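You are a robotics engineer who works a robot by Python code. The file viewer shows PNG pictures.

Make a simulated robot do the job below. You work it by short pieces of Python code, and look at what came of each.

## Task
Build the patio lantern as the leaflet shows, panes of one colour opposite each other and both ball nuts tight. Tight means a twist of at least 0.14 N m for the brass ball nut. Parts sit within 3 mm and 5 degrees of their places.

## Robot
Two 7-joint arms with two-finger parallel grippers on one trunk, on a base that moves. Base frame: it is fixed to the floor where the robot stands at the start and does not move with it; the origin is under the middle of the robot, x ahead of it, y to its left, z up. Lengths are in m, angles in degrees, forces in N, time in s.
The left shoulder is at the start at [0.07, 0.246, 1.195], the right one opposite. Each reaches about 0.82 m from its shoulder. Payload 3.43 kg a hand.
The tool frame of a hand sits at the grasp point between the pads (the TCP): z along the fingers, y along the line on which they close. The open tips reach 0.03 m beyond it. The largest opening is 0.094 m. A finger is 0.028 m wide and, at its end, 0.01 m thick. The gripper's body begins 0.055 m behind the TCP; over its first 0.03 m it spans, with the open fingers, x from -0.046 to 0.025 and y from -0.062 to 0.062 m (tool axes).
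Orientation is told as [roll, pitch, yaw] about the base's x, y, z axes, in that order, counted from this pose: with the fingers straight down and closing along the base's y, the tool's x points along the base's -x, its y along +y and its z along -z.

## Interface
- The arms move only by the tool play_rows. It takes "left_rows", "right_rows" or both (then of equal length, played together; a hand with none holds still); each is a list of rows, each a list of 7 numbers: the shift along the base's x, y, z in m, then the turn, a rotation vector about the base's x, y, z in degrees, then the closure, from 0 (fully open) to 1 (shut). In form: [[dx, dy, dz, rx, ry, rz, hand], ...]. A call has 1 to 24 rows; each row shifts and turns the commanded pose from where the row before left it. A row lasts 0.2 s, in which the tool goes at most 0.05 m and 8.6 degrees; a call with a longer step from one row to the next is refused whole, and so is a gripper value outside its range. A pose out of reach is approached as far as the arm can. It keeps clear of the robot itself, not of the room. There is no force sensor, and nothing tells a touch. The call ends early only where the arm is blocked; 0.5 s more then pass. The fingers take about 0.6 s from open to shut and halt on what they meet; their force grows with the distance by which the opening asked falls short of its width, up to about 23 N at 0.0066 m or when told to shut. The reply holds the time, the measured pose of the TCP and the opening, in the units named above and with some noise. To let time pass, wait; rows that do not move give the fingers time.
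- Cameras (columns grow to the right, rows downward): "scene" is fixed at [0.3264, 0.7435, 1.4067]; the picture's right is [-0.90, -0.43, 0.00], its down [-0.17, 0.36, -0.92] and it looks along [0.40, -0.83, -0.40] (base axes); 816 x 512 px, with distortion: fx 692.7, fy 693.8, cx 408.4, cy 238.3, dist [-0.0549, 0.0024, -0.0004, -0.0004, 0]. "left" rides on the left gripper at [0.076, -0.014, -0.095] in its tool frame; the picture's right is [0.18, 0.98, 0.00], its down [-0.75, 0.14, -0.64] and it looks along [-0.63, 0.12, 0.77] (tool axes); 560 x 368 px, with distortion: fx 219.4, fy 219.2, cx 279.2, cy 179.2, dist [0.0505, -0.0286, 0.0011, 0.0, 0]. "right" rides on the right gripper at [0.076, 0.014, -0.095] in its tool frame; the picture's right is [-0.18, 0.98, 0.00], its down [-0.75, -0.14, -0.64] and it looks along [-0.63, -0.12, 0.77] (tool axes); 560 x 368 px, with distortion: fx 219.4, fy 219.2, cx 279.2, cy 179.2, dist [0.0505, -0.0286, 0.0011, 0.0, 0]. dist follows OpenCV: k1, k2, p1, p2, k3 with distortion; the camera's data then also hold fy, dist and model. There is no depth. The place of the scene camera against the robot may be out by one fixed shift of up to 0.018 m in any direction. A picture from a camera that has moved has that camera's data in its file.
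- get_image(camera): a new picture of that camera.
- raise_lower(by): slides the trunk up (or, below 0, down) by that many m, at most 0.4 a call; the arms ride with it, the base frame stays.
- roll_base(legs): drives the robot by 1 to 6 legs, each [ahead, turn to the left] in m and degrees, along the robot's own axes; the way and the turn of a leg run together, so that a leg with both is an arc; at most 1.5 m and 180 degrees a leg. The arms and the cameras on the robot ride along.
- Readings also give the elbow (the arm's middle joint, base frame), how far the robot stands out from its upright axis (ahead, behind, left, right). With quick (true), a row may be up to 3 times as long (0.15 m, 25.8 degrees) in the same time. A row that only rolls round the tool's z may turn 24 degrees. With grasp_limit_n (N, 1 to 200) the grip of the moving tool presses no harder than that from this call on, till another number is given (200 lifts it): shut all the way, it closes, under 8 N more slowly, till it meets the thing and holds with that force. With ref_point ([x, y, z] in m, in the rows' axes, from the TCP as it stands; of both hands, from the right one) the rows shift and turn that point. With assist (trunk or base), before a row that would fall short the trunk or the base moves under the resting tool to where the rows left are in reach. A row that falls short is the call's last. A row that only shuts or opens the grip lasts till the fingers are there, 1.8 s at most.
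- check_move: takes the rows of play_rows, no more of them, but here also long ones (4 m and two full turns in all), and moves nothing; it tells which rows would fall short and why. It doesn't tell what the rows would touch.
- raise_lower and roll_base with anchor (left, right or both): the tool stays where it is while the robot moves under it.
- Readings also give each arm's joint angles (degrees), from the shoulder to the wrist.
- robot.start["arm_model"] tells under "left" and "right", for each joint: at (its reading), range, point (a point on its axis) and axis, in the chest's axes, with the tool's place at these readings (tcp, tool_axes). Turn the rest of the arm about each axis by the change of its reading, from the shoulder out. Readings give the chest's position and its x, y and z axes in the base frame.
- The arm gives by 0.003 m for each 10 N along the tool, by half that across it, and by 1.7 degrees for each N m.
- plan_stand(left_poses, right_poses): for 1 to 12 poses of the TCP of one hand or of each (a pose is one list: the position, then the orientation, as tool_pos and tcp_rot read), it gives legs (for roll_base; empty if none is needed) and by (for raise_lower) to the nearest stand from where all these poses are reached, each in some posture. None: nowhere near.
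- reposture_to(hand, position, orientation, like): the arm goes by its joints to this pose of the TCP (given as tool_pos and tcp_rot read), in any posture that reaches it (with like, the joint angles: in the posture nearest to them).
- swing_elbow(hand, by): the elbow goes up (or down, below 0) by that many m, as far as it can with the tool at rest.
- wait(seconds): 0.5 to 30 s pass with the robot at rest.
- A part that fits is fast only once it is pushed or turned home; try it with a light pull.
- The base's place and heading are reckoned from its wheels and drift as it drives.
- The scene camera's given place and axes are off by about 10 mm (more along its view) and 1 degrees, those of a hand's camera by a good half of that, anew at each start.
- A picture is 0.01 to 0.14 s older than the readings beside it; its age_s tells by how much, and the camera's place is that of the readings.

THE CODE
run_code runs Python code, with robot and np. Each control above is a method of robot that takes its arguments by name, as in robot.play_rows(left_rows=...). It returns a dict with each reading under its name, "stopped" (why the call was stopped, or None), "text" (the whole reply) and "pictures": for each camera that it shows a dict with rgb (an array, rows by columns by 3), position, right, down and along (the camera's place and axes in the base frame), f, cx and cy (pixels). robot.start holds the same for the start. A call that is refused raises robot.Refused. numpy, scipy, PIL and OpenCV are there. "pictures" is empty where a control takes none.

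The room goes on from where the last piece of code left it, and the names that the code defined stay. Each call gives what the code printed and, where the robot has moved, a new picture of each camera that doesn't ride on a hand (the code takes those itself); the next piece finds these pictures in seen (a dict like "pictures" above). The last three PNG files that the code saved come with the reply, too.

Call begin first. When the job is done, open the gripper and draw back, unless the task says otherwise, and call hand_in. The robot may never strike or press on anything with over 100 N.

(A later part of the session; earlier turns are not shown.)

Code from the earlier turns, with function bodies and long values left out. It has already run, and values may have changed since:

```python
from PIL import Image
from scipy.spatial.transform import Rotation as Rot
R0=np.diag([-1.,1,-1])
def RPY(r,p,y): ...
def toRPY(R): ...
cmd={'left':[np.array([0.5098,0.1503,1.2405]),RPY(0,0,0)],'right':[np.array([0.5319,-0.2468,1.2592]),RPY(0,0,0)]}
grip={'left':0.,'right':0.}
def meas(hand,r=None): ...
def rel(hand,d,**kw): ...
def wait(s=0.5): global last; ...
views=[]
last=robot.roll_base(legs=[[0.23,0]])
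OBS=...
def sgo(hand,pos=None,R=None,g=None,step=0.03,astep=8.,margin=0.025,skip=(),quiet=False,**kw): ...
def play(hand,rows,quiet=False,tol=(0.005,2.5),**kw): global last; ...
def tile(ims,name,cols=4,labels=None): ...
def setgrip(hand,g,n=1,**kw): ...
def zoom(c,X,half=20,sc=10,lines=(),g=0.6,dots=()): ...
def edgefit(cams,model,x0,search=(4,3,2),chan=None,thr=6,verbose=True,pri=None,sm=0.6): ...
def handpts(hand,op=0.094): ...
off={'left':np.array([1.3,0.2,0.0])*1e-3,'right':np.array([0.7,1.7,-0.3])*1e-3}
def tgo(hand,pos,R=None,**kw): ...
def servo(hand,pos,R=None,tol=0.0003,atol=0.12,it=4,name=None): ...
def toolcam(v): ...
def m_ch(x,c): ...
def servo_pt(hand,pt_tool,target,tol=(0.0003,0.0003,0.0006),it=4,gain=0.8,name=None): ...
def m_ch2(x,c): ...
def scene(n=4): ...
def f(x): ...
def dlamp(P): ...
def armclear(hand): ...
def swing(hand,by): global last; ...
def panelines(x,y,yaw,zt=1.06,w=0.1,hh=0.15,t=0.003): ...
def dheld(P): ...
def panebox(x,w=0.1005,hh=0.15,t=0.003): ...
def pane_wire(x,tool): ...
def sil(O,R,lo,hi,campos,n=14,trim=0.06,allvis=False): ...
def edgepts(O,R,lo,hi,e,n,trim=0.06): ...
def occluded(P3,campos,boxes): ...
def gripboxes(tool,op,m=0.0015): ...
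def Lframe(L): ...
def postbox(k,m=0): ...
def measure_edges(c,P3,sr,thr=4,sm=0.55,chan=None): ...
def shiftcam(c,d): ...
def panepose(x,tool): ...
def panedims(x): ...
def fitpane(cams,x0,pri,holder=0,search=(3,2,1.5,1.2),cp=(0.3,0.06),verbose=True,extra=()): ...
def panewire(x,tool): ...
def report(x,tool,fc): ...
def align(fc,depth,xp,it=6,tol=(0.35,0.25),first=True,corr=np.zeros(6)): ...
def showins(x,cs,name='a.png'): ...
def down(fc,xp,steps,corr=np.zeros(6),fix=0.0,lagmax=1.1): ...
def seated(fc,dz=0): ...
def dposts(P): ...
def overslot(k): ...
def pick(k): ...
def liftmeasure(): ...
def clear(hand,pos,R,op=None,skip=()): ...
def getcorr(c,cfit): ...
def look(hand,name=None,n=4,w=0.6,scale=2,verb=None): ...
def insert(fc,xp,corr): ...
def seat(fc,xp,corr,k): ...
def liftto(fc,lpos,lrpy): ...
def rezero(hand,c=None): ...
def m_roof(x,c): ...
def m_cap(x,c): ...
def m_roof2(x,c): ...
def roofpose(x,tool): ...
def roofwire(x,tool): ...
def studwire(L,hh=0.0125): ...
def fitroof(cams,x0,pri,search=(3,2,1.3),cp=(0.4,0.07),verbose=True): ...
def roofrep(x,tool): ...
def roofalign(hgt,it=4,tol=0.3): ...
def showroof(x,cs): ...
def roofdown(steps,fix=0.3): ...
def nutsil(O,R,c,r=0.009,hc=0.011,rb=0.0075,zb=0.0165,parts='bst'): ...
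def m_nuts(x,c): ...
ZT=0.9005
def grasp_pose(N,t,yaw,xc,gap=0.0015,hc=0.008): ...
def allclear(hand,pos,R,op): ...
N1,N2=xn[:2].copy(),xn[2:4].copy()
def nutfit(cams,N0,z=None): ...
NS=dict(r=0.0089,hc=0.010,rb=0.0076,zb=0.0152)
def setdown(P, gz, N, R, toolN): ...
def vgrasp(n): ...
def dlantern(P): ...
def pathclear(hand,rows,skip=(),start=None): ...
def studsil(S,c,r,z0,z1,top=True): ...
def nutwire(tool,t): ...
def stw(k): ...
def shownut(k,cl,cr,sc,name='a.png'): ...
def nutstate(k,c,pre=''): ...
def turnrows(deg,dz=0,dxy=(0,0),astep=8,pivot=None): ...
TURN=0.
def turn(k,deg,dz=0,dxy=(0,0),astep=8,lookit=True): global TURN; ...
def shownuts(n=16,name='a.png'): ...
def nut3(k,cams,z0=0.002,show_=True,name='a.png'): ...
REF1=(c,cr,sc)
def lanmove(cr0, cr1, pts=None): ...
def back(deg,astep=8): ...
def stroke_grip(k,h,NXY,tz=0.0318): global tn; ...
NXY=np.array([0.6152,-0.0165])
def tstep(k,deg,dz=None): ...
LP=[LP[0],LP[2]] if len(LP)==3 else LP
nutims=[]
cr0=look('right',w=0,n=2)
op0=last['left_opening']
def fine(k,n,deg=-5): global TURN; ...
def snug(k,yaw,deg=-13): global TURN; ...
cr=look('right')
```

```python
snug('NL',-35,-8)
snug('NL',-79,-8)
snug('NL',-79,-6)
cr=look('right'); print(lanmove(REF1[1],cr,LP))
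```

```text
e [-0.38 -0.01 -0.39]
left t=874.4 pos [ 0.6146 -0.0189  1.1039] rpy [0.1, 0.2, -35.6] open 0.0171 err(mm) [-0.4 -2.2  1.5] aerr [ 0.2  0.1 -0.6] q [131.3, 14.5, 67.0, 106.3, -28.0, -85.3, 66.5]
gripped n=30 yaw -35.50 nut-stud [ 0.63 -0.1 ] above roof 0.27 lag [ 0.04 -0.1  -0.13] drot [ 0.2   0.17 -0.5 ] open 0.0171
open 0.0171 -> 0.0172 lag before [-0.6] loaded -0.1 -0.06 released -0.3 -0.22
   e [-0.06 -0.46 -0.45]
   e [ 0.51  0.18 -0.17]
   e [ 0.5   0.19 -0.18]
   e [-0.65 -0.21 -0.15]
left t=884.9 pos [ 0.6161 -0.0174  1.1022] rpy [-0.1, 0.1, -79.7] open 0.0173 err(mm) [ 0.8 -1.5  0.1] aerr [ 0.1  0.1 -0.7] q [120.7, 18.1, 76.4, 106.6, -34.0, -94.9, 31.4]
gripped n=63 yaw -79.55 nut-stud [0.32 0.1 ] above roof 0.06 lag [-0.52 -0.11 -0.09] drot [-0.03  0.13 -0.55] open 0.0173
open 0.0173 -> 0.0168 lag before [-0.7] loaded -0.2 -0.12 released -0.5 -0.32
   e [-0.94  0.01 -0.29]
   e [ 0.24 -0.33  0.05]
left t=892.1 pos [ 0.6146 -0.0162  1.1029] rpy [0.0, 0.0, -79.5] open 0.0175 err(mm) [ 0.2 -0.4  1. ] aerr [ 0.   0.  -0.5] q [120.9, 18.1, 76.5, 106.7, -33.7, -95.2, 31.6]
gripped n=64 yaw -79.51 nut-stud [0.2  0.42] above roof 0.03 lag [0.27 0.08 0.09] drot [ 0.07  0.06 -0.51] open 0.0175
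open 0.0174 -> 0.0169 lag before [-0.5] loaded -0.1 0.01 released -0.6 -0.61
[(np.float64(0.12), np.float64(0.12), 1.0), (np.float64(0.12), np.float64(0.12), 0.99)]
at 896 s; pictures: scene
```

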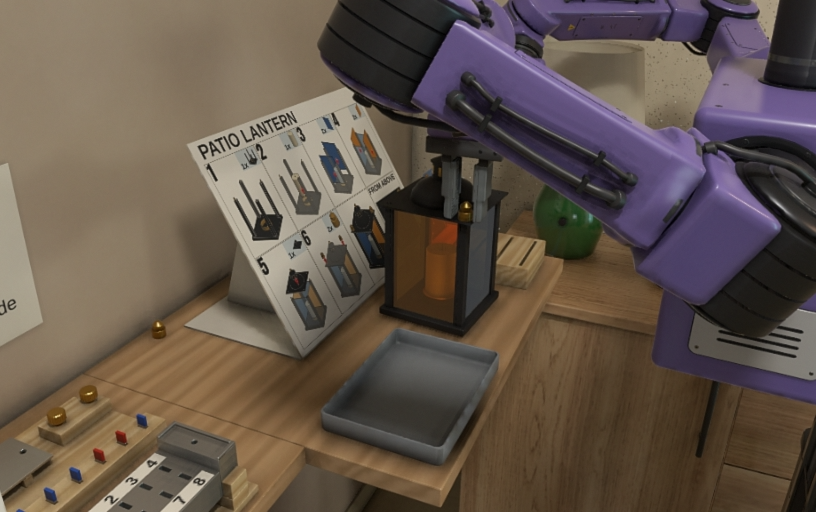

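```python
def snug2(k,yaw,steps):
    if grip['left']==1: setgrip('left',0.71,1,quiet=True)
    y=toRPY(cmd['left'][1])[2]; d=(yaw-y)
    if d<-120: d+=360
    if abs(d)>0.5: play('left',turnrows(d),quiet=True,tol=(0.006,3))
    stroke_grip(k,0.0,NXY,tz=0.0320)
    out=[]
    for s in [0]+list(steps):
        if s: play('left',turnrows(s),quiet=True,tol=(0.006,3))
        c=look('left',w=0,n=2); dv=Rot.from_matrix(c['tool'][1]@cmd['left'][1].T).as_rotvec(degrees=True)[2]
        out.append((round(float(toRPY(cmd['left'][1])[2]),1),last['left_opening'],round(float(dv),2)))
    setgrip('left',0.71,1,quiet=True); c=look('left',w=0.5,n=2); dv2=Rot.from_matrix(c['tool'][1]@cmd['left'][1].T).as_rotvec(degrees=True)[2]
    print(out,'released',round(dv2,2))
snug2('NL',-82,[-4,-4,-4,-4])
snug2('NL',-82,[-4,-4,-4,-4])
cr=look('right'); print(lanmove(REF1[1],cr,LP))
```

```text
e [ 0.78 -0.23  0.38]
   e [-0.2  -0.37 -0.29]
left t=900.3 pos [ 0.6155 -0.0164  1.104 ] rpy [0.0, 0.0, -82.8] open 0.0168 err(mm) [ 0.6 -0.7  1.7] aerr [ 0.   0.  -0.8] q [120.7, 18.1, 76.7, 106.5, -33.8, -95.4, 28.6]
gripped n=55 yaw -82.66 nut-stud [0.21 0.16] above roof 0.27 lag [-0.19 -0.23 -0.02] drot [ 0.09  0.08 -0.66] open 0.0168
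[(-82.0, 0.0168, -0.67), (-86.0, 0.0168, 0.02), (-90.0, 0.0172, 0.46), (-94.0, 0.0174, 0.08), (-98.0, 0.0177, 0.08)] released -0.58
   e [-0.37  0.12  0.63]
   e [-0.09 -0.75 -0.28]
   e [ 0.17  0.63 -0.39]
   e [ 0.27 -0.14 -0.07]
left t=912.0 pos [ 0.6152 -0.0168  1.1021] rpy [0.0, 0.2, -82.4] open 0.0174 err(mm) [ 0.8 -0.8  0. ] aerr [ 0.2  0.  -0.4] q [120.8, 18.0, 76.6, 106.5, -33.6, -95.5, 28.8]
gripped n=56 yaw -82.47 nut-stud [0.19 0.2 ] above roof 0.09 lag [0.26 0.06 0.02] drot [ 0.12  0.04 -0.47] open 0.0174
[(-82.0, 0.0174, -0.47), (-86.0, 0.0169, -0.23), (-90.0, 0.0169, 0.06), (-94.0, 0.0172, -0.22), (-98.0, 0.0175, -0.02)] released -0.64
[(np.float64(0.12), np.float64(0.12), 1.0), (np.float64(0.12), np.float64(0.12), 0.99)]
at 917 s; pictures: scene
```

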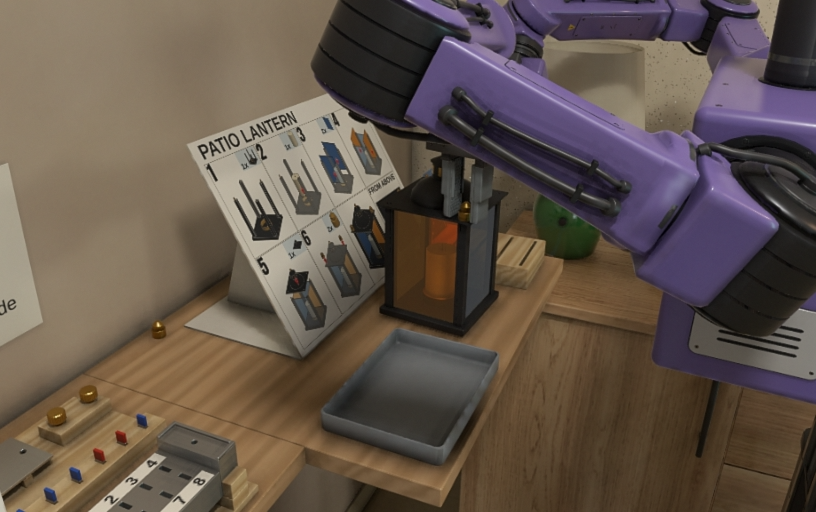

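```python
rel('left',[0,0,0.03],step=0.01,quiet=True)
c=look('left',verb=True); cr=look('right',n=8); sc=scene()
x=nut3('NL',[c,cr,sc],z0=-0.0008)
NL_END=x.copy(); REF6=(c,cr,sc)
rel('left',[0,0,0.06],step=0.02)
rows=turnrows(98); print(robot.check_move(left_rows=rows)['text'],pathclear('left',rows,skip=('lantern',)))
print(OBS.keys() if hasattr(OBS,'keys') else OBS)
```

```text
view 606 n 78 med 0.1 dpos [-0.21  0.76 -0.14] tool [ 0.6143 -0.0166  1.1325] [ -0.02   0.2  -98.64] tool-cmd [-0.2  -0.75  0.43]
fit [0.61505, -0.01692, 1.06904] [(38, 0.44), (26, 0.18), (35, 0.67)]
nut [ 0.05 -0.42 -0.96]
left t=920.6 pos [ 0.6137 -0.0161  1.1925] rpy [0.0, 0.2, -98.7] open 0.0274 err(mm) [-0.8 -0.2  0.4] aerr [ 0.2 -0.  -0.7] q [127.5, 17.9, 83.3, 98.9, -18.7, -109.9, 15.8]
every row is in reach (0.1163, 'other')
dict_keys(['lantern', 'panes', 'leaflet', 'wall', 'table', 'lamp', 'tray', 'lock', 'cab', 'stand'])
at 921 s; pictures: scene, a.png
```

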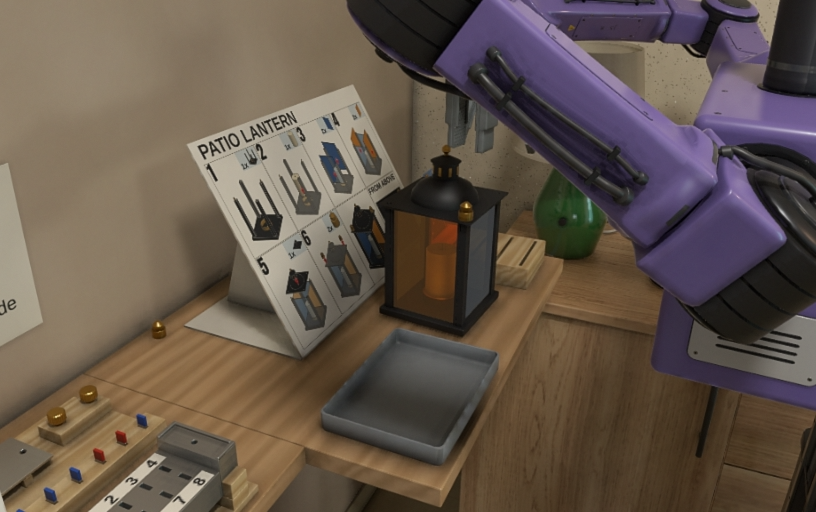

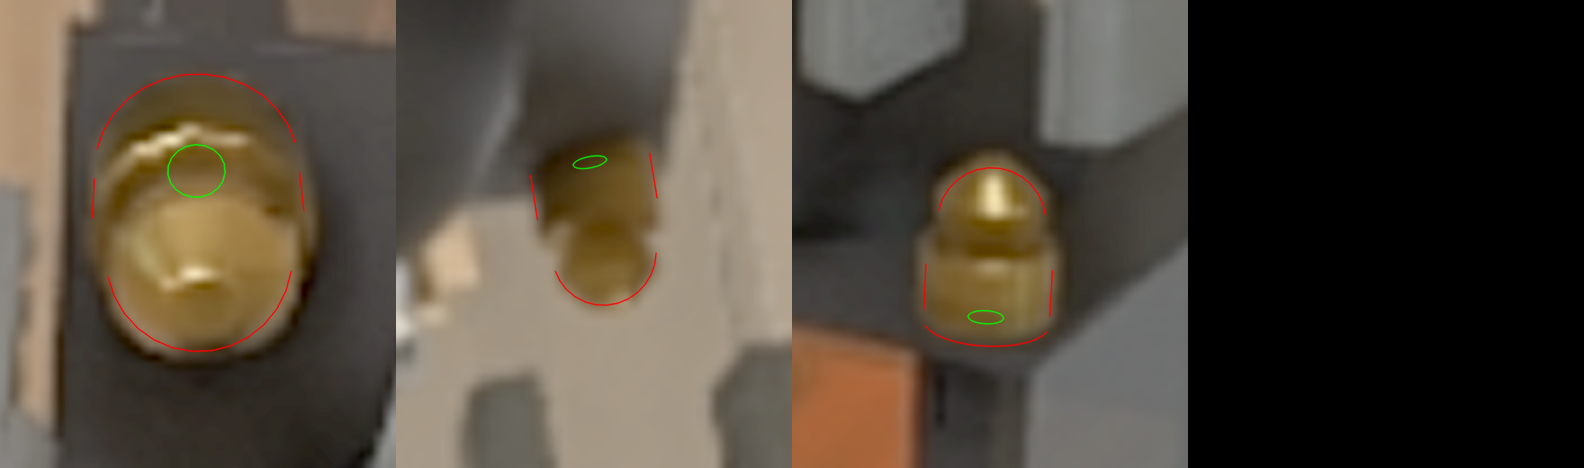

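```python
play('left',rows,tol=(0.006,3))
c=rezero('left')
g1=grasp_pose(N1,42,-15,0.008); print(g1[0],g1[2],allclear('left',g1[0],g1[1],0.027))
zt=g1[1][:,2]; print(zt)
for d,u in [(0.02,0.0),(0.04,0.0),(0.08,0.0),(0.0,0.02),(0.02,0.02),(0.06,0.04),(0.12,0.06)]:
    print(d,u,allclear('left',g1[0]-zt*d+[0,0,u],g1[1],0.027))
sgo('left',[0.66,0.16,1.20],RPY(0,0,0))
armclear('left')
```

```text
left t=923.6 pos [ 0.6157 -0.0198  1.1928] rpy [0.2, 0.3, -0.5] open 0.0274 err(mm) [ 1.2 -2.9  0.7] aerr [ 0.2  0.3 -0.5] q [150.5, 9.9, 59.7, 98.2, -3.9, -90.9, 89.7]
[0.9616 0.1791 0.9337] 0.026655811523345594 {'leaflet': 13.8, 'wall': 4.3, 'table': 0.8, 'stand': 9.1}
[ 0.6463 -0.1732 -0.7431]
0.02 0.0 {'leaflet': 15.1, 'wall': 17.1, 'table': 15.7, 'stand': 18.2}
0.04 0.0 {'leaflet': 8.2, 'wall': 29.9, 'table': 30.6, 'stand': 32.3}
0.08 0.0 {'leaflet': 7.4}
0.0 0.02 {'leaflet': 20.0, 'wall': 4.3, 'table': 20.8, 'stand': 20.5}
0.02 0.02 {'leaflet': 9.9, 'wall': 17.1, 'table': 35.7, 'stand': 35.5}
0.06 0.04 {'leaflet': 5.3, 'wall': 42.7}
0.12 0.06 {'leaflet': 24.4}
left t=926.2 pos [0.6591 0.1604 1.2006] rpy [0.1, 0.3, -0.6] open 0.0274 err(mm) [-0.9  0.4  0.6] aerr [ 0.1  0.3 -0.6] q [154.4, 35.6, 47.1, 106.9, -11.8, -99.7, 78.3]
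left elbow [0.422  0.3971 1.4088] arm clearance cab 0.193
at 926 s; pictures: scene
```

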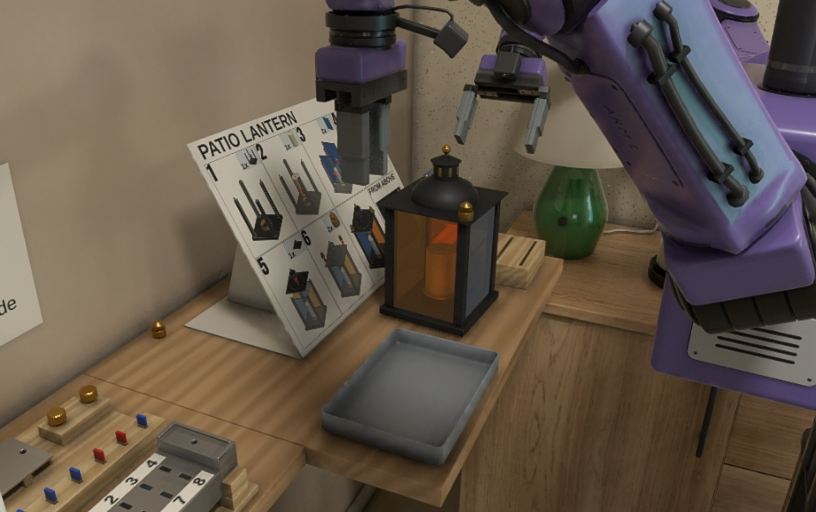

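```python
for d in [(-0.06,0.06,0.10),(-0.03,0.04,0.06),(-0.015,0.015,0.035),(-0.008,0.004,0.028),(-0.006,0.002,0.015),(-0.003,0.001,0.006),(0,0,0)]:
    print(d,allclear('left',g1[0]+d,g1[1],0.027))
sgo('left',[0.78,0.26,1.12],RPY(0,-30,-15))
armclear('left')
sgo('left',g1[0]+[-0.04,0.05,0.08],g1[1],margin=0.02,step=0.02)
armclear('left')
c=look('left','b.png',verb=True)
```

```text
(-0.06, 0.06, 0.1) {'leaflet': 48.0}
(-0.03, 0.04, 0.06) {'leaflet': 34.5, 'wall': 32.5}
(-0.015, 0.015, 0.035) {'leaflet': 18.1, 'wall': 18.7, 'table': 35.8, 'stand': 41.1}
(-0.008, 0.004, 0.028) {'leaflet': 13.9, 'wall': 12.2, 'table': 28.8, 'stand': 29.4}
(-0.006, 0.002, 0.015) {'leaflet': 19.1, 'wall': 10.2, 'table': 15.8, 'stand': 17.4}
(-0.003, 0.001, 0.006) {'leaflet': 17.8, 'wall': 7.3, 'table': 6.8, 'stand': 11.0}
(0, 0, 0) {'leaflet': 13.8, 'wall': 4.3, 'table': 0.8, 'stand': 9.1}
left t=928.0 pos [0.7792 0.26   1.119 ] rpy [0.7, -29.8, -15.6] open 0.0274 err(mm) [-0.8  0.  -1. ] aerr [ 0.6  0.  -0.3] q [140.9, 59.0, 45.6, 111.6, -64.5, -67.3, 50.0]
left elbow [0.4183 0.4838 1.3104] arm clearance cab 0.106
left t=931.2 pos [0.9228 0.2295 1.0145] rpy [0.3, -41.7, -15.6] open 0.0274 err(mm) [1.2 0.4 0.8] aerr [ 0.3  0.2 -0.4] q [113.1, 40.0, 49.4, 84.2, -84.6, -34.8, 44.6]
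left elbow [0.5225 0.4146 1.2721] arm clearance leaflet 0.093
view 609 n 0 med 0 dpos [0. 0. 0.] tool [0.922  0.2298 1.0147] [  0.3  -41.83 -15.64] tool-cmd [0.42 0.66 1.01]
at 932 s; pictures: scene, b.png
```

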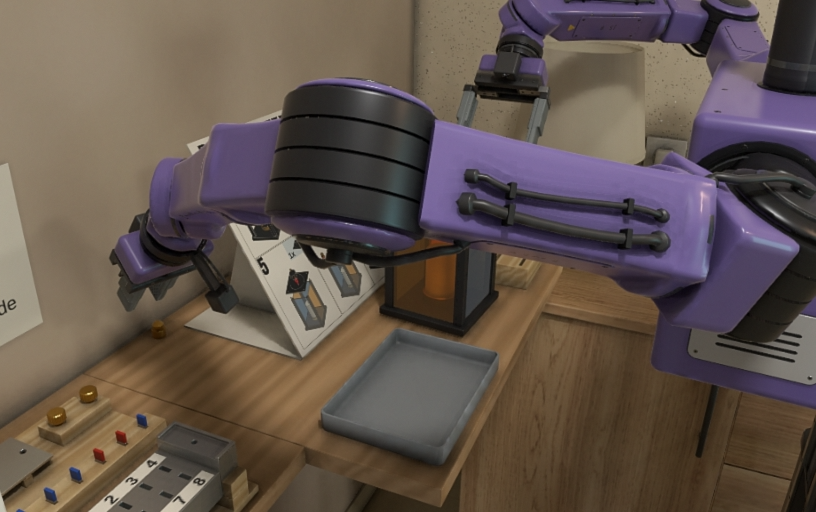

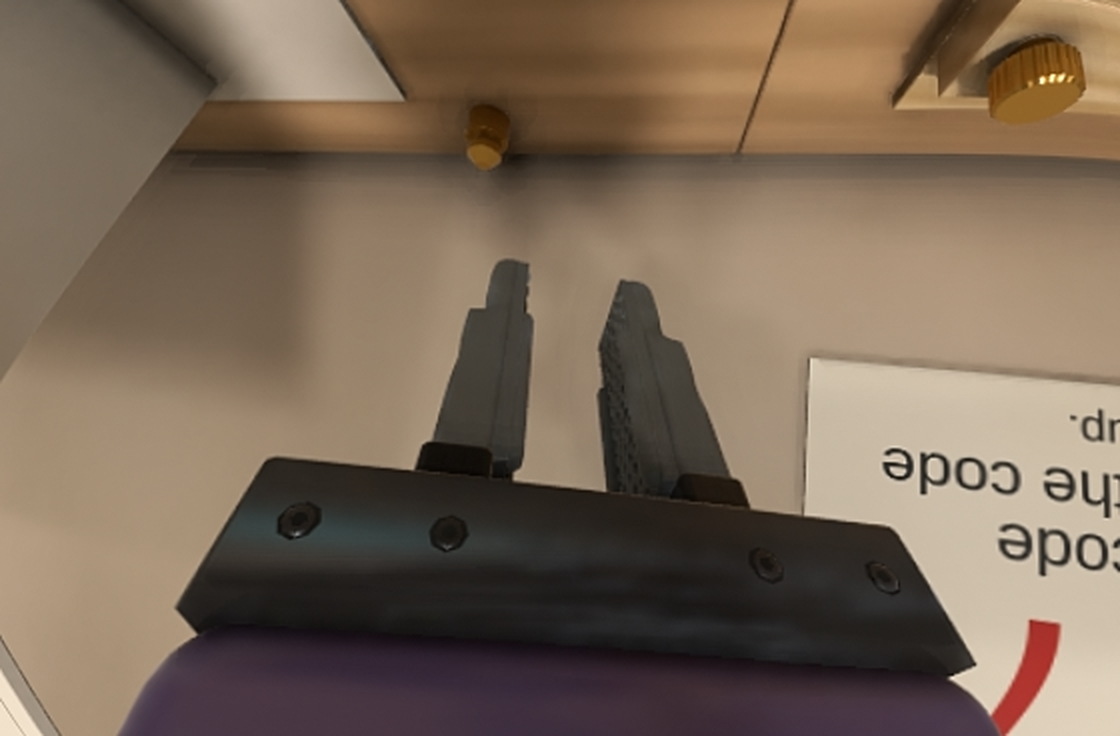

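```python
cmd['left'][1]=Rot.from_rotvec([0.2,0.2,-0.45],degrees=True).as_matrix()@cmd['left'][1]
m=nutfit([c],N1); print(m,N1)
off['left']=c['tool'][0]-cmd['left'][0]
tgo('left',g1[0]+[-0.017,0.018,0.036],g1[1],margin=0.012,step=0.012)
armclear('left')
c2=look('left','b.png',verb=True); m2=nutfit([c2],N1); sc=scene()
mm=edgefit([c,c2],lambda x,c:nutsil(np.array(x),np.eye(3),c,**NS),np.r_[N1,ZT],search=(4,2.5,1.5),thr=2,chan=[0.5,0.5,-1.5])
tile([zoom(j,np.r_[N1,ZT+0.01],28,7,[p for p,_ in nutsil(np.r_[m2,ZT],np.eye(3),j,**NS)]) for j in (c,c2,sc)],'a.png',3)
```

```text
fit [0.97348, 0.17559] [(40, 0.35)]
[0.9735 0.1756] [0.9732 0.1764]
left t=933.6 pos [0.9441 0.1975 0.9696] rpy [0.3, -42.4, -15.1] open 0.0274 err(mm) [-0.1  1.   1. ] aerr [ 0.1 -0.4  0.1] q [105.1, 31.5, 50.3, 75.5, -90.1, -30.5, 49.8]
left elbow [0.5516 0.3783 1.2473] arm clearance leaflet 0.041
view 610 n 0 med 0 dpos [0. 0. 0.] tool [0.9441 0.1972 0.969 ] [  0.25 -42.39 -15.08] tool-cmd [-0.09  0.77  0.33]
fit [0.97336, 0.17661] [(40, 0.35)]
fit [0.97439, 0.17609, 0.89978] [(35, 0.52), (40, 0.35)]
at 934 s; pictures: scene, b.png, a.png
```

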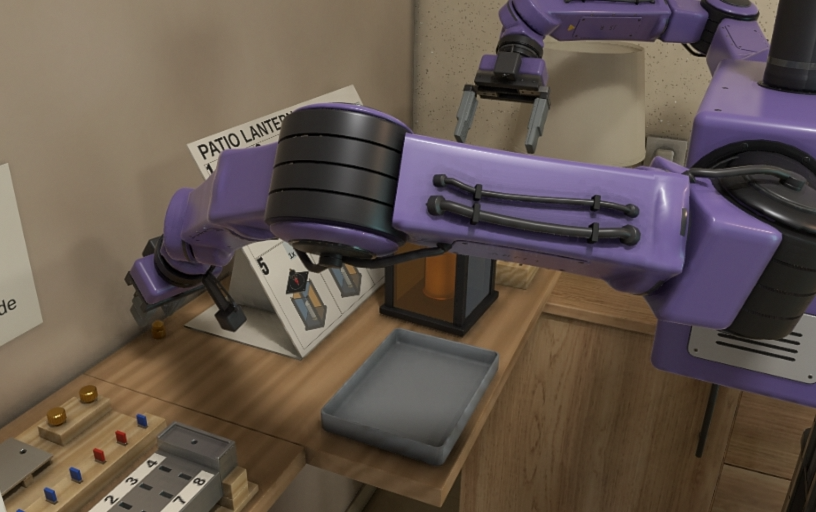

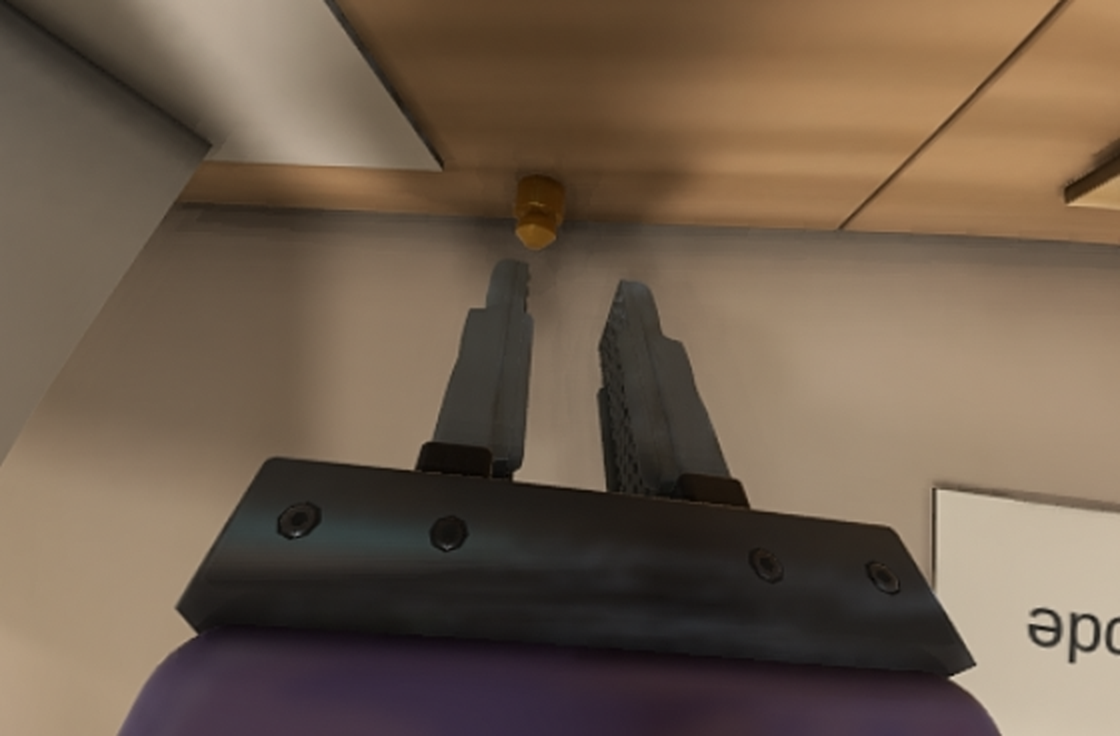

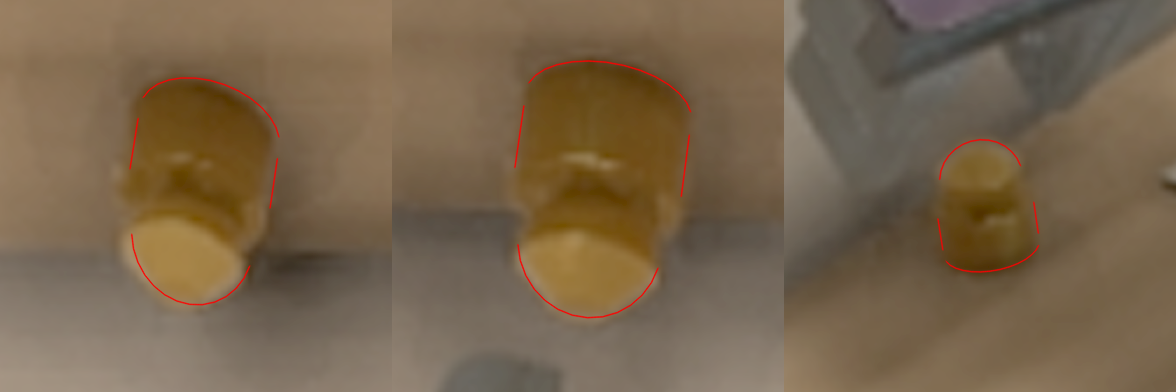

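```python
N1=np.array([0.9734,0.1766]); g1=grasp_pose(N1,42,-15,0.008)
off['left']=c2['tool'][0]-cmd['left'][0]
tgo('left',g1[0]+[-0.008,0.0025,0.028],g1[1],margin=0.008,step=0.008)
armclear('left')
c3=look('left','b.png',verb=True); m3=nutfit([c3],N1); sc=scene()
print('nut in tool',np.round(c3['tool'][1].T@(np.r_[m3,ZT]-c3['tool'][0])*1e3,2),'wanted',np.round(g1[1].T@(np.r_[N1,ZT]-g1[0])*1e3,2))
wl=[np.array([[0.9965-0.045*(y-0.32),y,ZT] for y in np.linspace(0.1,0.3,10)])]
tile([zoom(c3,np.r_[N1,ZT+0.02],(70,60),5,[p for p,_ in nutsil(np.r_[m3,ZT],np.eye(3),c3,**NS)]+wl),zoom(sc,np.r_[N1,ZT+0.05]-[0.05,0,0],(100,100),3,wl)],'a.png',2) if False else None
Image.fromarray(np.hstack([zoom(c3,np.r_[N1,ZT+0.02],(70,60),5,[p for p,_ in nutsil(np.r_[m3,ZT],np.eye(3),c3,**NS)]+wl),zoom(sc,np.r_[N1,ZT+0.08]-[0.07,0,0],(100,100),3,wl)]).astype(np.uint8)).save('a.png')
```

```text
left t=935.3 pos [0.9538 0.1811 0.9624] rpy [0.2, -42.4, -15.1] open 0.0274 err(mm) [-0.1  0.1  1.1] aerr [ 0.  -0.4  0. ] q [103.2, 28.2, 50.7, 71.7, -88.9, -30.1, 49.4]
left elbow [0.5602 0.3631 1.2407] arm clearance leaflet 0.023
view 611 n 0 med 0 dpos [0. 0. 0.] tool [0.9538 0.1813 0.9615] [  0.18 -42.41 -15.04] tool-cmd [-0.12  0.29  0.19]
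fit [0.97326, 0.17582] [(39, 0.3)]
nut in tool [26.22 -0.43 58.7 ] wanted [13.35  0.4  32.6 ]
at 936 s; pictures: scene, b.png, a.png
```

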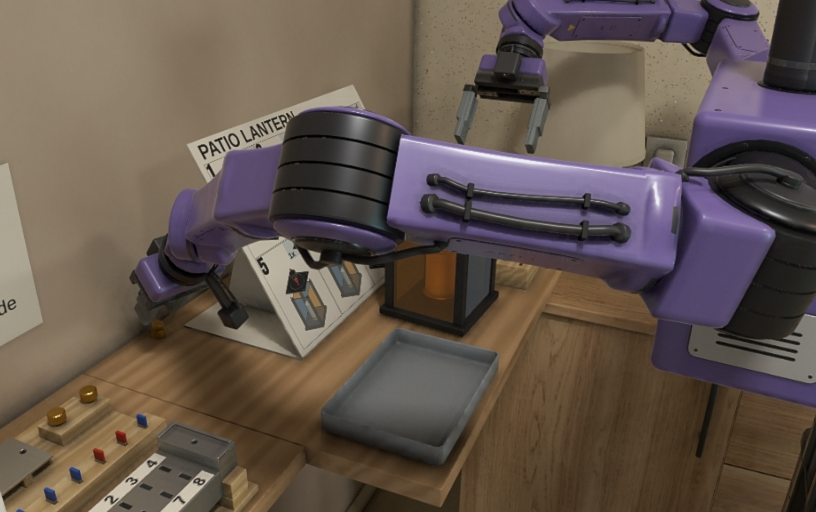

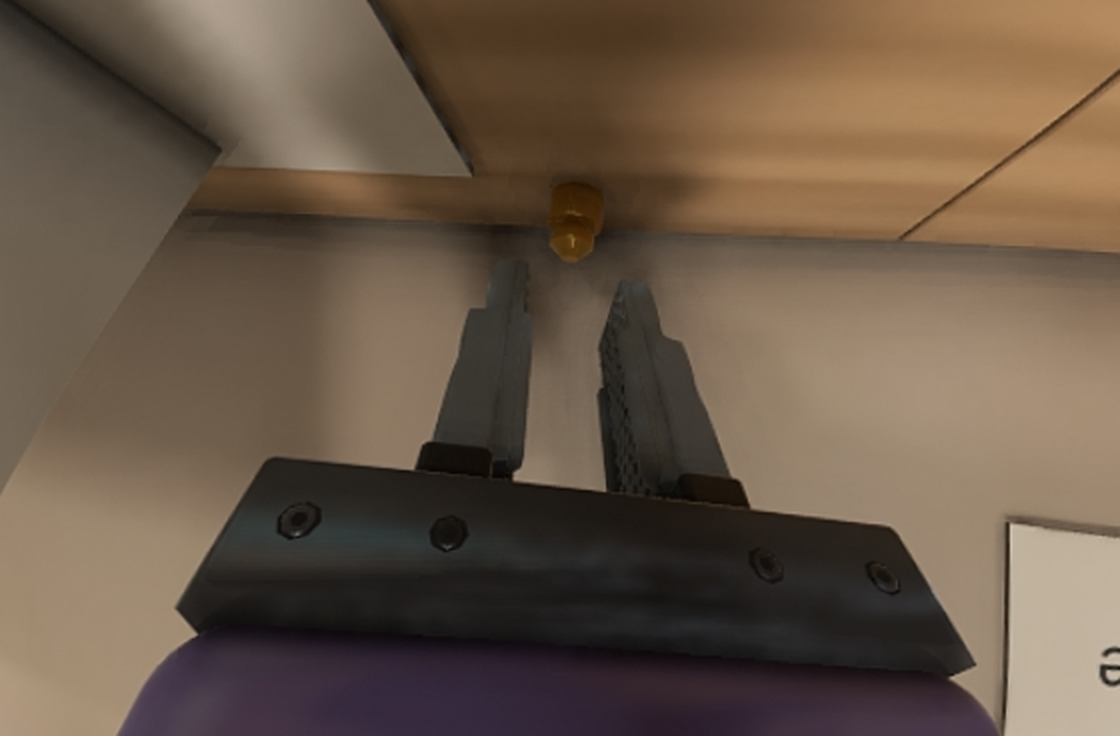

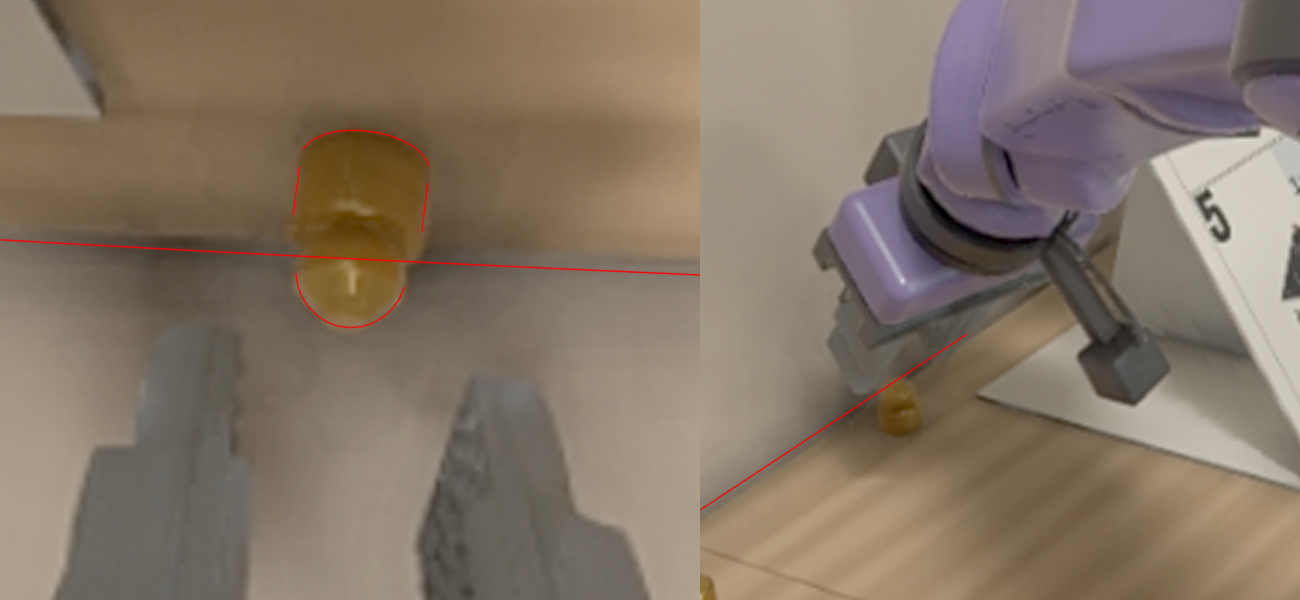

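```python
N1=np.array([0.9733,0.1760]); g1=grasp_pose(N1,42,-15,0.008)
off['left']=c3['tool'][0]-cmd['left'][0]
tgo('left',g1[0]+[-0.003,0.0008,0.007],g1[1],margin=0.004,step=0.006)
armclear('left')
c4=look('left',verb=True); m4=nutfit([c4],N1); sc=scene()
print('nut in tool',np.round(c4['tool'][1].T@(np.r_[m4,ZT]-c4['tool'][0])*1e3,2),'wanted',np.round(g1[1].T@(np.r_[N1,ZT]-g1[0])*1e3,2))
Image.fromarray(np.hstack([zoom(c4,np.r_[N1,ZT+0.02],(70,60),5,[p for p,_ in nutsil(np.r_[m4,ZT],np.eye(3),c4,**NS)]+wl),zoom(sc,np.r_[N1,ZT+0.04]-[0.03,0,0],(60,60),5,wl)]).astype(np.uint8)).save('a.png')
```

```text
left t=937.1 pos [0.9588 0.1787 0.9398] rpy [0.2, -42.3, -15.1] open 0.0274 err(mm) [-0.  -0.5 -0.7] aerr [ 0.1 -0.3  0. ] q [100.4, 26.0, 50.1, 68.3, -89.4, -27.9, 48.8]
left elbow [0.5663 0.3529 1.2283] arm clearance leaflet 0.013
view 612 n 0 med 0 dpos [0. 0. 0.] tool [0.9585 0.1793 0.9406] [  0.22 -42.43 -15.14] tool-cmd [-0.37  0.07  0.18]
fit [0.97236, 0.17613] [(37, 0.31)]
nut in tool [16.58  0.45 39.24] wanted [13.35  0.4  32.6 ]
at 938 s; pictures: scene, a.png
```

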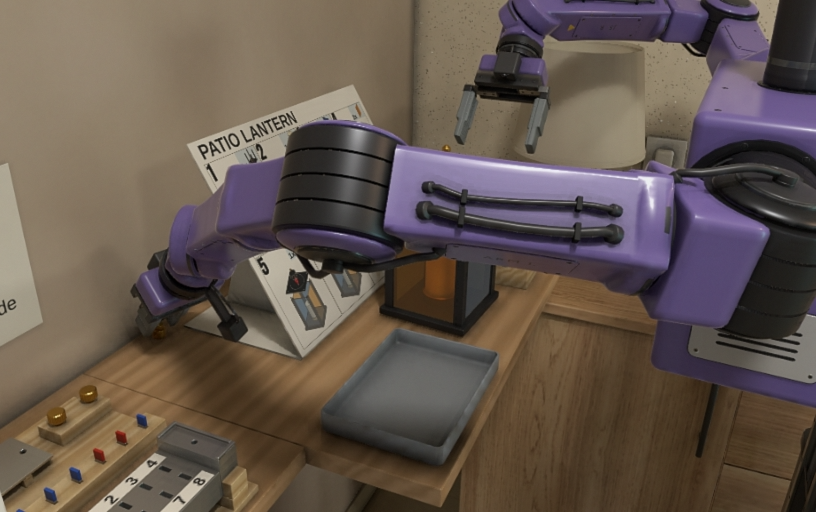

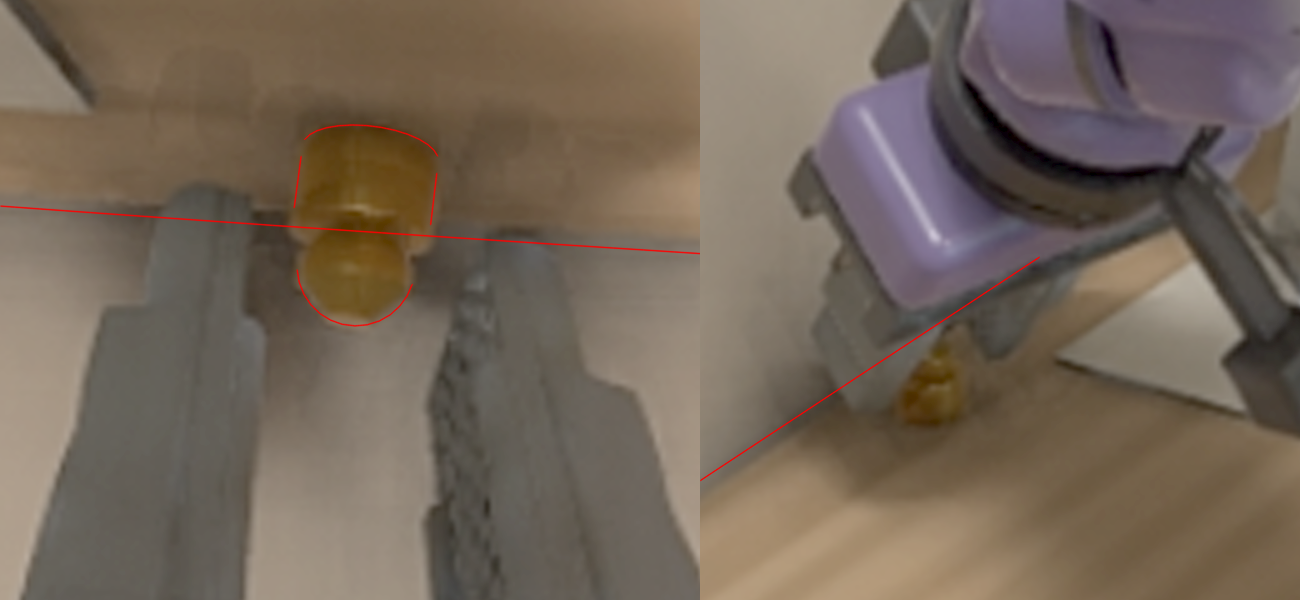

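```python
rel('left',[0.003,-0.0008,-0.0062],step=0.003,quiet=True); armclear('left')
c5=look('left',verb=True); m5=nutfit([c5],N1)
xz=edgefit([c5],lambda x,c:nutsil(np.array([N1[0],x[0],x[1]]),np.eye(3),c,**NS),np.r_[N1[1],ZT],search=(4,2.5,1.5),thr=2,chan=[0.5,0.5,-1.5])
toolN=c5['tool'][1].T@(np.r_[N1[0],xz]-c5['tool'][0]); print('nut in tool',np.round(toolN*1e3,2),np.round(c5['tool'][1].T@(np.r_[m5,ZT]-c5['tool'][0])*1e3,2))
Rg=c5['tool'][1].T.copy()
setgrip('left',1); setgrip('left',1,3); c6=look('left')
rel('left',[-0.002,0.001,0.008],step=0.003,quiet=True); c7=look('left')
rel('left',[-0.008,0.006,0.02],step=0.008); c8=look('left')
tile([zoom(toolcam(views[j['id']]),[0.008,0,0.024],36,5,[p for p,_ in nutsil(toolN,Rg,toolcam(views[j['id']]),**NS)],g=0.7) for j in [c5,c6,c7,c8]],'a.png',4)
```

```text
left elbow [0.5679 0.3496 1.2234] arm clearance leaflet 0.011
view 613 n 0 med 0 dpos [0. 0. 0.] tool [0.9619 0.1792 0.9343] [  0.1  -42.43 -15.03] tool-cmd [0.06 0.83 0.06]
fit [0.97203, 0.1764] [(38, 0.44)]
fit [0.17627, 0.89981] [(40, 0.34)]
nut in tool [14.59  0.03 33.43] [15.06 -0.17 32.07]
left t=939.8 pos [0.9617 0.179  0.9342] rpy [0.2, -42.4, -15.2] open 0.0168 err(mm) [-0.1  0.6 -0.1] aerr [ 0.  -0.4 -0.1] q [99.2, 25.2, 50.3, 66.4, -88.7, -27.4, 47.6]
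left t=940.5 pos [0.9617 0.179  0.9342] rpy [0.2, -42.4, -15.2] open 0.0168 err(mm) [-0.1  0.6 -0.1] aerr [ 0.  -0.4 -0.1] q [99.2, 25.2, 50.3, 66.4, -88.7, -27.4, 47.6]
left t=944.0 pos [0.952  0.1865 0.9631] rpy [0.2, -42.4, -15.1] open 0.0168 err(mm) [0.2 1.1 0.8] aerr [ 0.  -0.4  0. ] q [104.6, 28.7, 49.6, 72.8, -88.1, -30.0, 49.2]
at 945 s; pictures: scene, a.png
```

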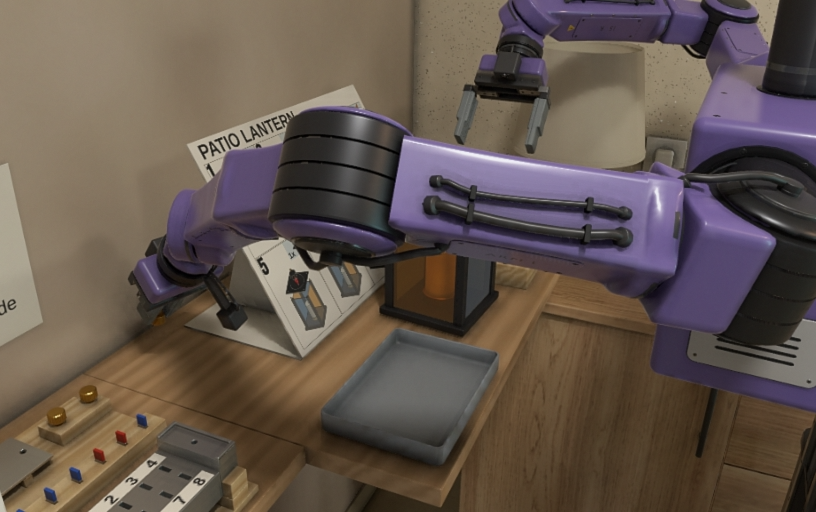

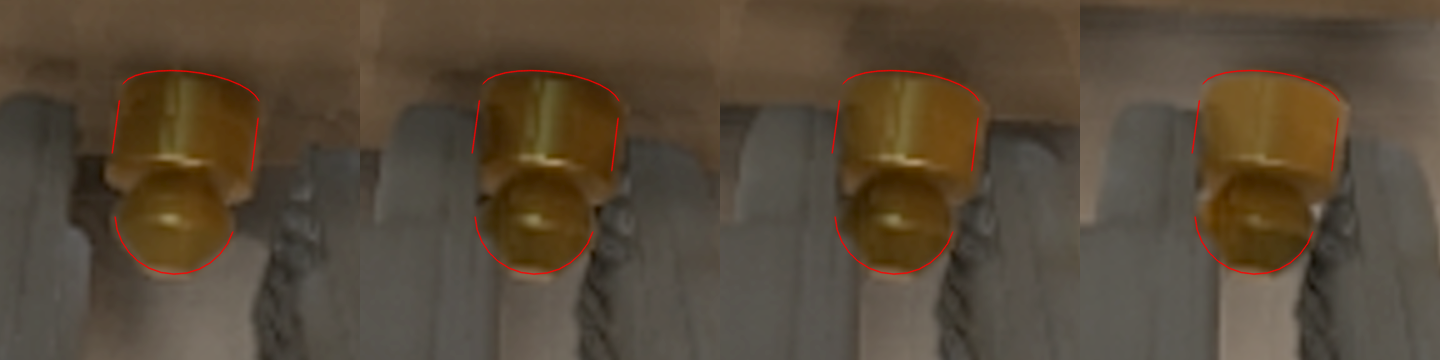

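```python
toolN=np.array([0.0147,0.0005,0.0330])
Ns=np.array([0.85,0.23]); Rs=RPY(0,-42,-15)
pos=np.r_[Ns,ZT]-Rs@toolN
print(allclear('left',pos,Rs,0.03), allclear('left',np.r_[Ns,ZT+0.032],RPY(0,0,0),0.03))
sgo('left',cmd['left'][0]+[-0.02,0.035,0.02],margin=0.008,step=0.015); armclear('left')
ca,cb=setdown(None,None,Ns,Rs,toolN); armclear('left')
```

```text
{'leaflet': 42.2, 'table': 2.0, 'tray': 13.3, 'lock': 38.0} {'leaflet': 31.9, 'table': 2.0}
left t=945.6 pos [0.9304 0.2213 0.983 ] rpy [0.2, -42.4, -15.1] open 0.0168 err(mm) [-1.4  0.9  0.7] aerr [ 0.  -0.4  0. ] q [110.0, 36.2, 47.5, 80.9, -88.5, -30.4, 47.9]
left elbow [0.5359 0.3989 1.2582] arm clearance leaflet 0.071
left t=947.2 pos [0.8388 0.2325 0.9712] rpy [0.1, -42.3, -15.0] open 0.0168 err(mm) [-0.4  0.4  1.5] aerr [-0.  -0.3  0.1] q [116.5, 50.9, 43.9, 105.8, -112.4, -36.1, 70.6]
view 618 n 2 med 0 dpos [0. 0. 0.] tool [0.8387 0.2326 0.9396] [  0.13 -42.33 -15.06] tool-cmd [-0.92  0.8   0.44]
view 619 n 2 med 0 dpos [0. 0. 0.] tool [0.8395 0.2322 0.9353] [  0.19 -42.37 -15.06] tool-cmd [-0.52  0.58  0.75]
left t=951.7 pos [0.8398 0.232  0.9353] rpy [0.2, -42.4, -15.0] open 0.0299 err(mm) [-0.2  0.4  0.8] aerr [ 0.  -0.4  0.1] q [110.5, 49.7, 44.8, 103.4, -120.2, -33.9, 75.3]
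left t=953.9 pos [0.8356 0.2311 0.9765] rpy [0.2, -42.3, -15.1] open 0.0299 err(mm) [-1.4 -0.5  2. ] aerr [ 0.1 -0.3  0. ] q [117.6, 51.0, 43.3, 106.6, -111.9, -36.3, 70.8]
left elbow [0.4825 0.4594 1.2663] arm clearance lock 0.108
at 955 s; pictures: scene, a.png
```

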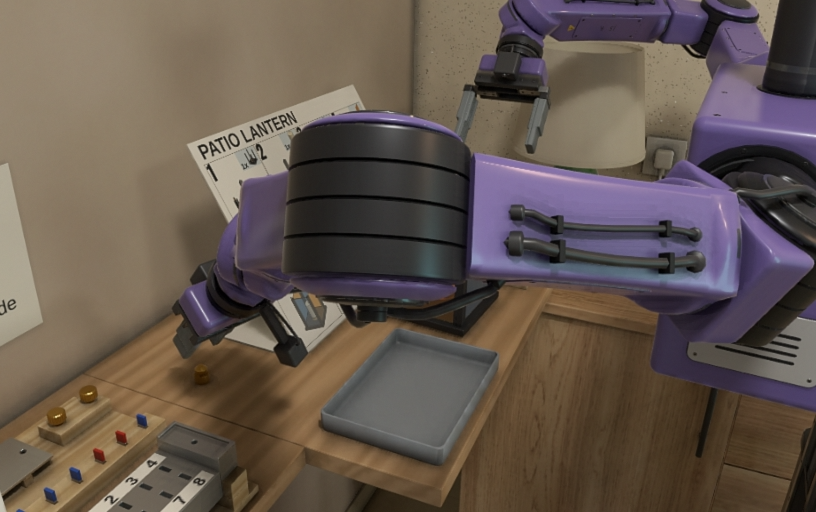

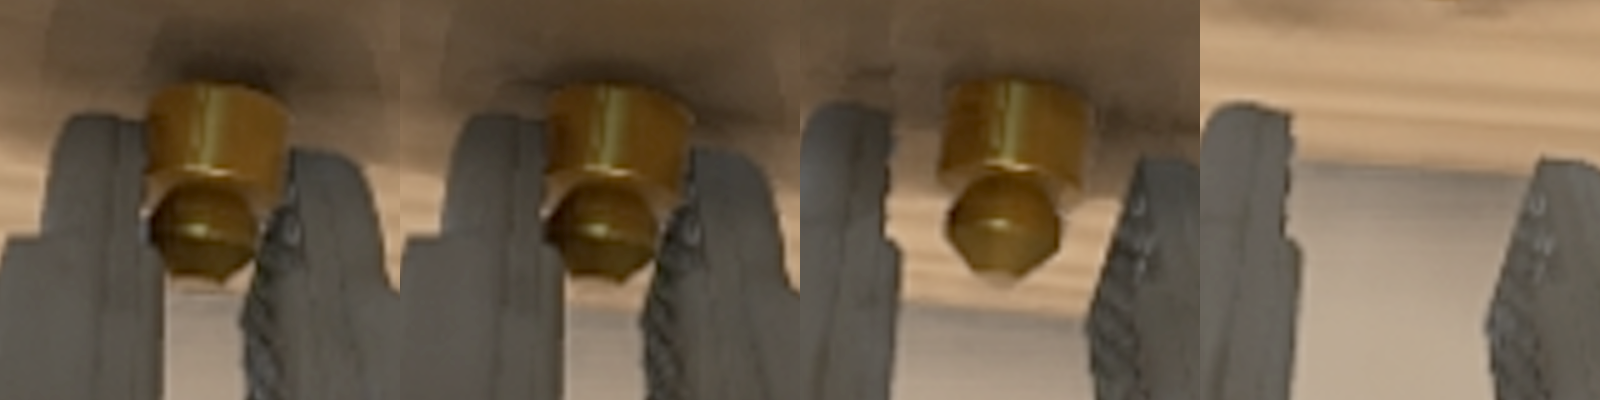

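```python
n2=nutfit([cb],Ns); print(n2, 'R0',R0)
Rv=RPY(0,0,-15); print(allclear('left',np.r_[n2,ZT+0.032],Rv,0.03))
off['left']=cb['tool'][0]-cmd['left'][0]
tgo('left',np.r_[n2,0.978],Rv,margin=0.012,astep=5); armclear('left')
c=look('left','b.png',verb=True); n2=nutfit([c],n2)
```

```text
fit [0.85035, 0.23032] [(38, 0.18)]
[0.8503 0.2303] R0 [[-1.  0.  0.]
 [ 0.  1.  0.]
 [ 0.  0. -1.]]
{'leaflet': 29.2, 'table': 2.0}
left t=956.9 pos [0.8511 0.2304 0.979 ] rpy [0.1, -0.3, -15.0] open 0.0299 err(mm) [0.2 0.5 1.3] aerr [ 0.  -0.3  0. ] q [109.3, 27.8, 50.4, 67.5, -37.3, -83.2, 37.7]
left elbow [0.5552 0.3611 1.2685] arm clearance leaflet 0.045
view 622 n 2 med 0 dpos [0. 0. 0.] tool [0.8504 0.2301 0.9784] [  0.11  -0.3  -14.98] tool-cmd [-0.43  0.23  0.74]
fit [0.85076, 0.22986] [(36, 0.39)]
at 958 s; pictures: scene, b.png
```

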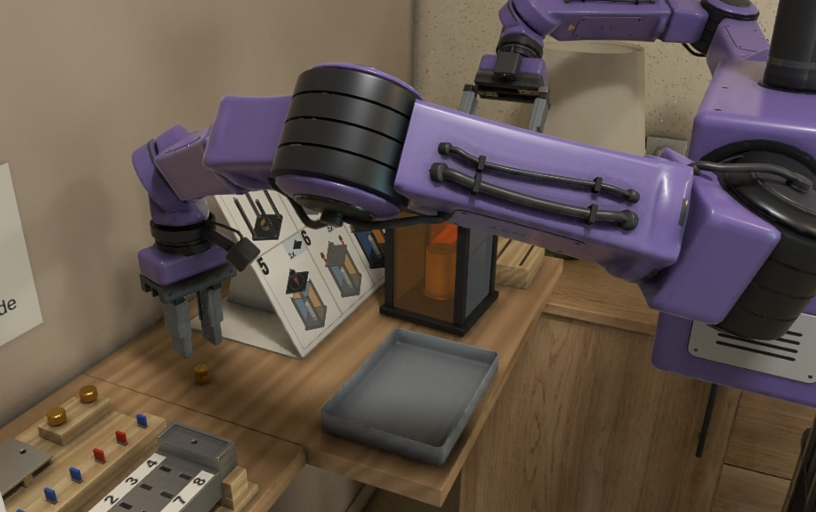

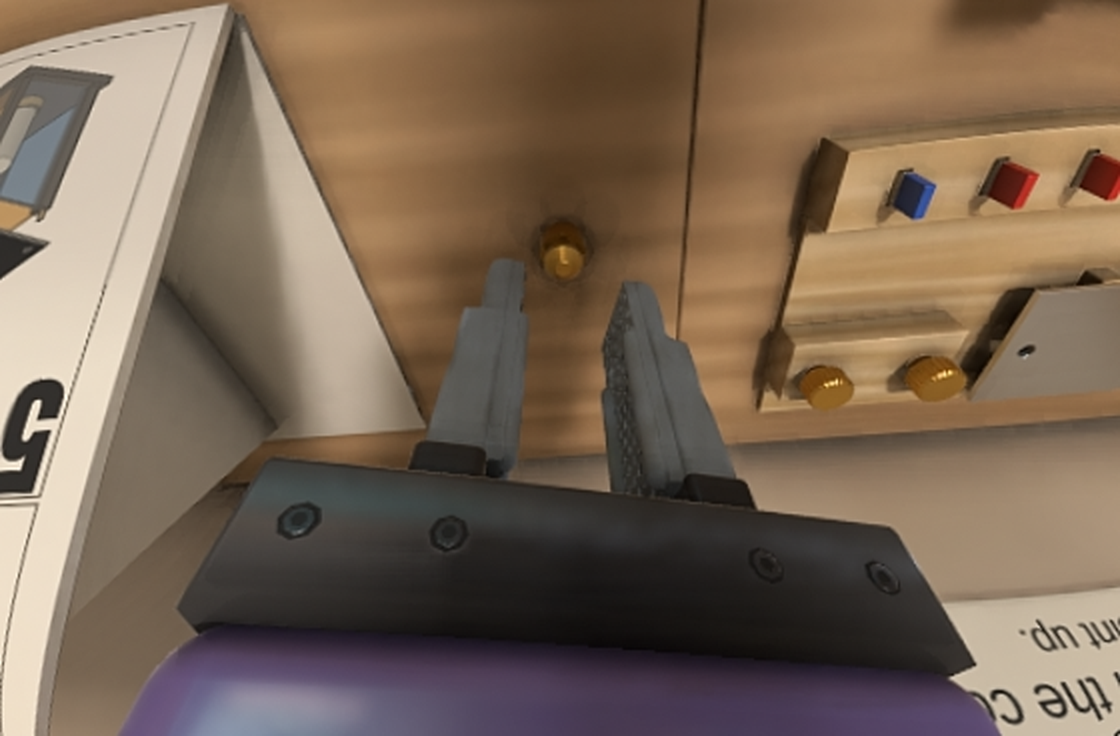

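```python
t2=vgrasp(n2); print(t2); armclear('left')
```

```text
view 624 n 0 med 0 dpos [0. 0. 0.] tool [0.8499 0.2306 0.9409] [  0.14  -0.31 -15.  ] tool-cmd [-1.1   1.32  1.57]
fit [0.85163, 0.22974] [(33, 0.48)]
nut in tool [-1.67 -0.5  40.45]
view 625 n 0 med 0 dpos [0. 0. 0.] tool [0.8513 0.228  0.9323] [  0.14  -0.34 -14.97] tool-cmd [-1.2  -0.12  1.59]
fit [0.85133, 0.22899] [(34, 0.5)]
nut in tool [ 0.4   0.93 31.82]
view 626 n 0 med 0 dpos [0. 0. 0.] tool [0.8519 0.229  0.9321] [  0.1   -0.34 -14.95] tool-cmd [-0.5  0.4  1.4]
fit [0.85232, 0.2295] [(31, 0.41)]
nut in tool [-0.06  0.53 31.62]
left t=963.4 pos [0.8519 0.2292 0.9319] rpy [0.1, -0.3, -15.0] open 0.0172 err(mm) [-0.5  0.6  1.2] aerr [ 0.  -0.3  0. ] q [104.5, 26.0, 48.7, 65.3, -39.8, -77.3, 35.2]
left t=964.1 pos [0.852  0.2291 0.9319] rpy [0.1, -0.3, -15.0] open 0.0172 err(mm) [-0.4  0.5  1.2] aerr [ 0.  -0.3  0. ] q [104.5, 26.0, 48.7, 65.3, -39.8, -77.3, 35.2]
left t=967.5 pos [0.8522 0.2281 0.9795] rpy [0.2, -0.3, -15.0] open 0.0172 err(mm) [-0.2 -0.5  0.8] aerr [ 0.1 -0.3  0. ] q [109.9, 27.2, 49.5, 67.3, -36.4, -83.0, 37.3]
[-0.0001  0.0005  0.0316]
left elbow [0.5559 0.3585 1.2685] arm clearance leaflet 0.043
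at 968 s; pictures: scene, a.png
```

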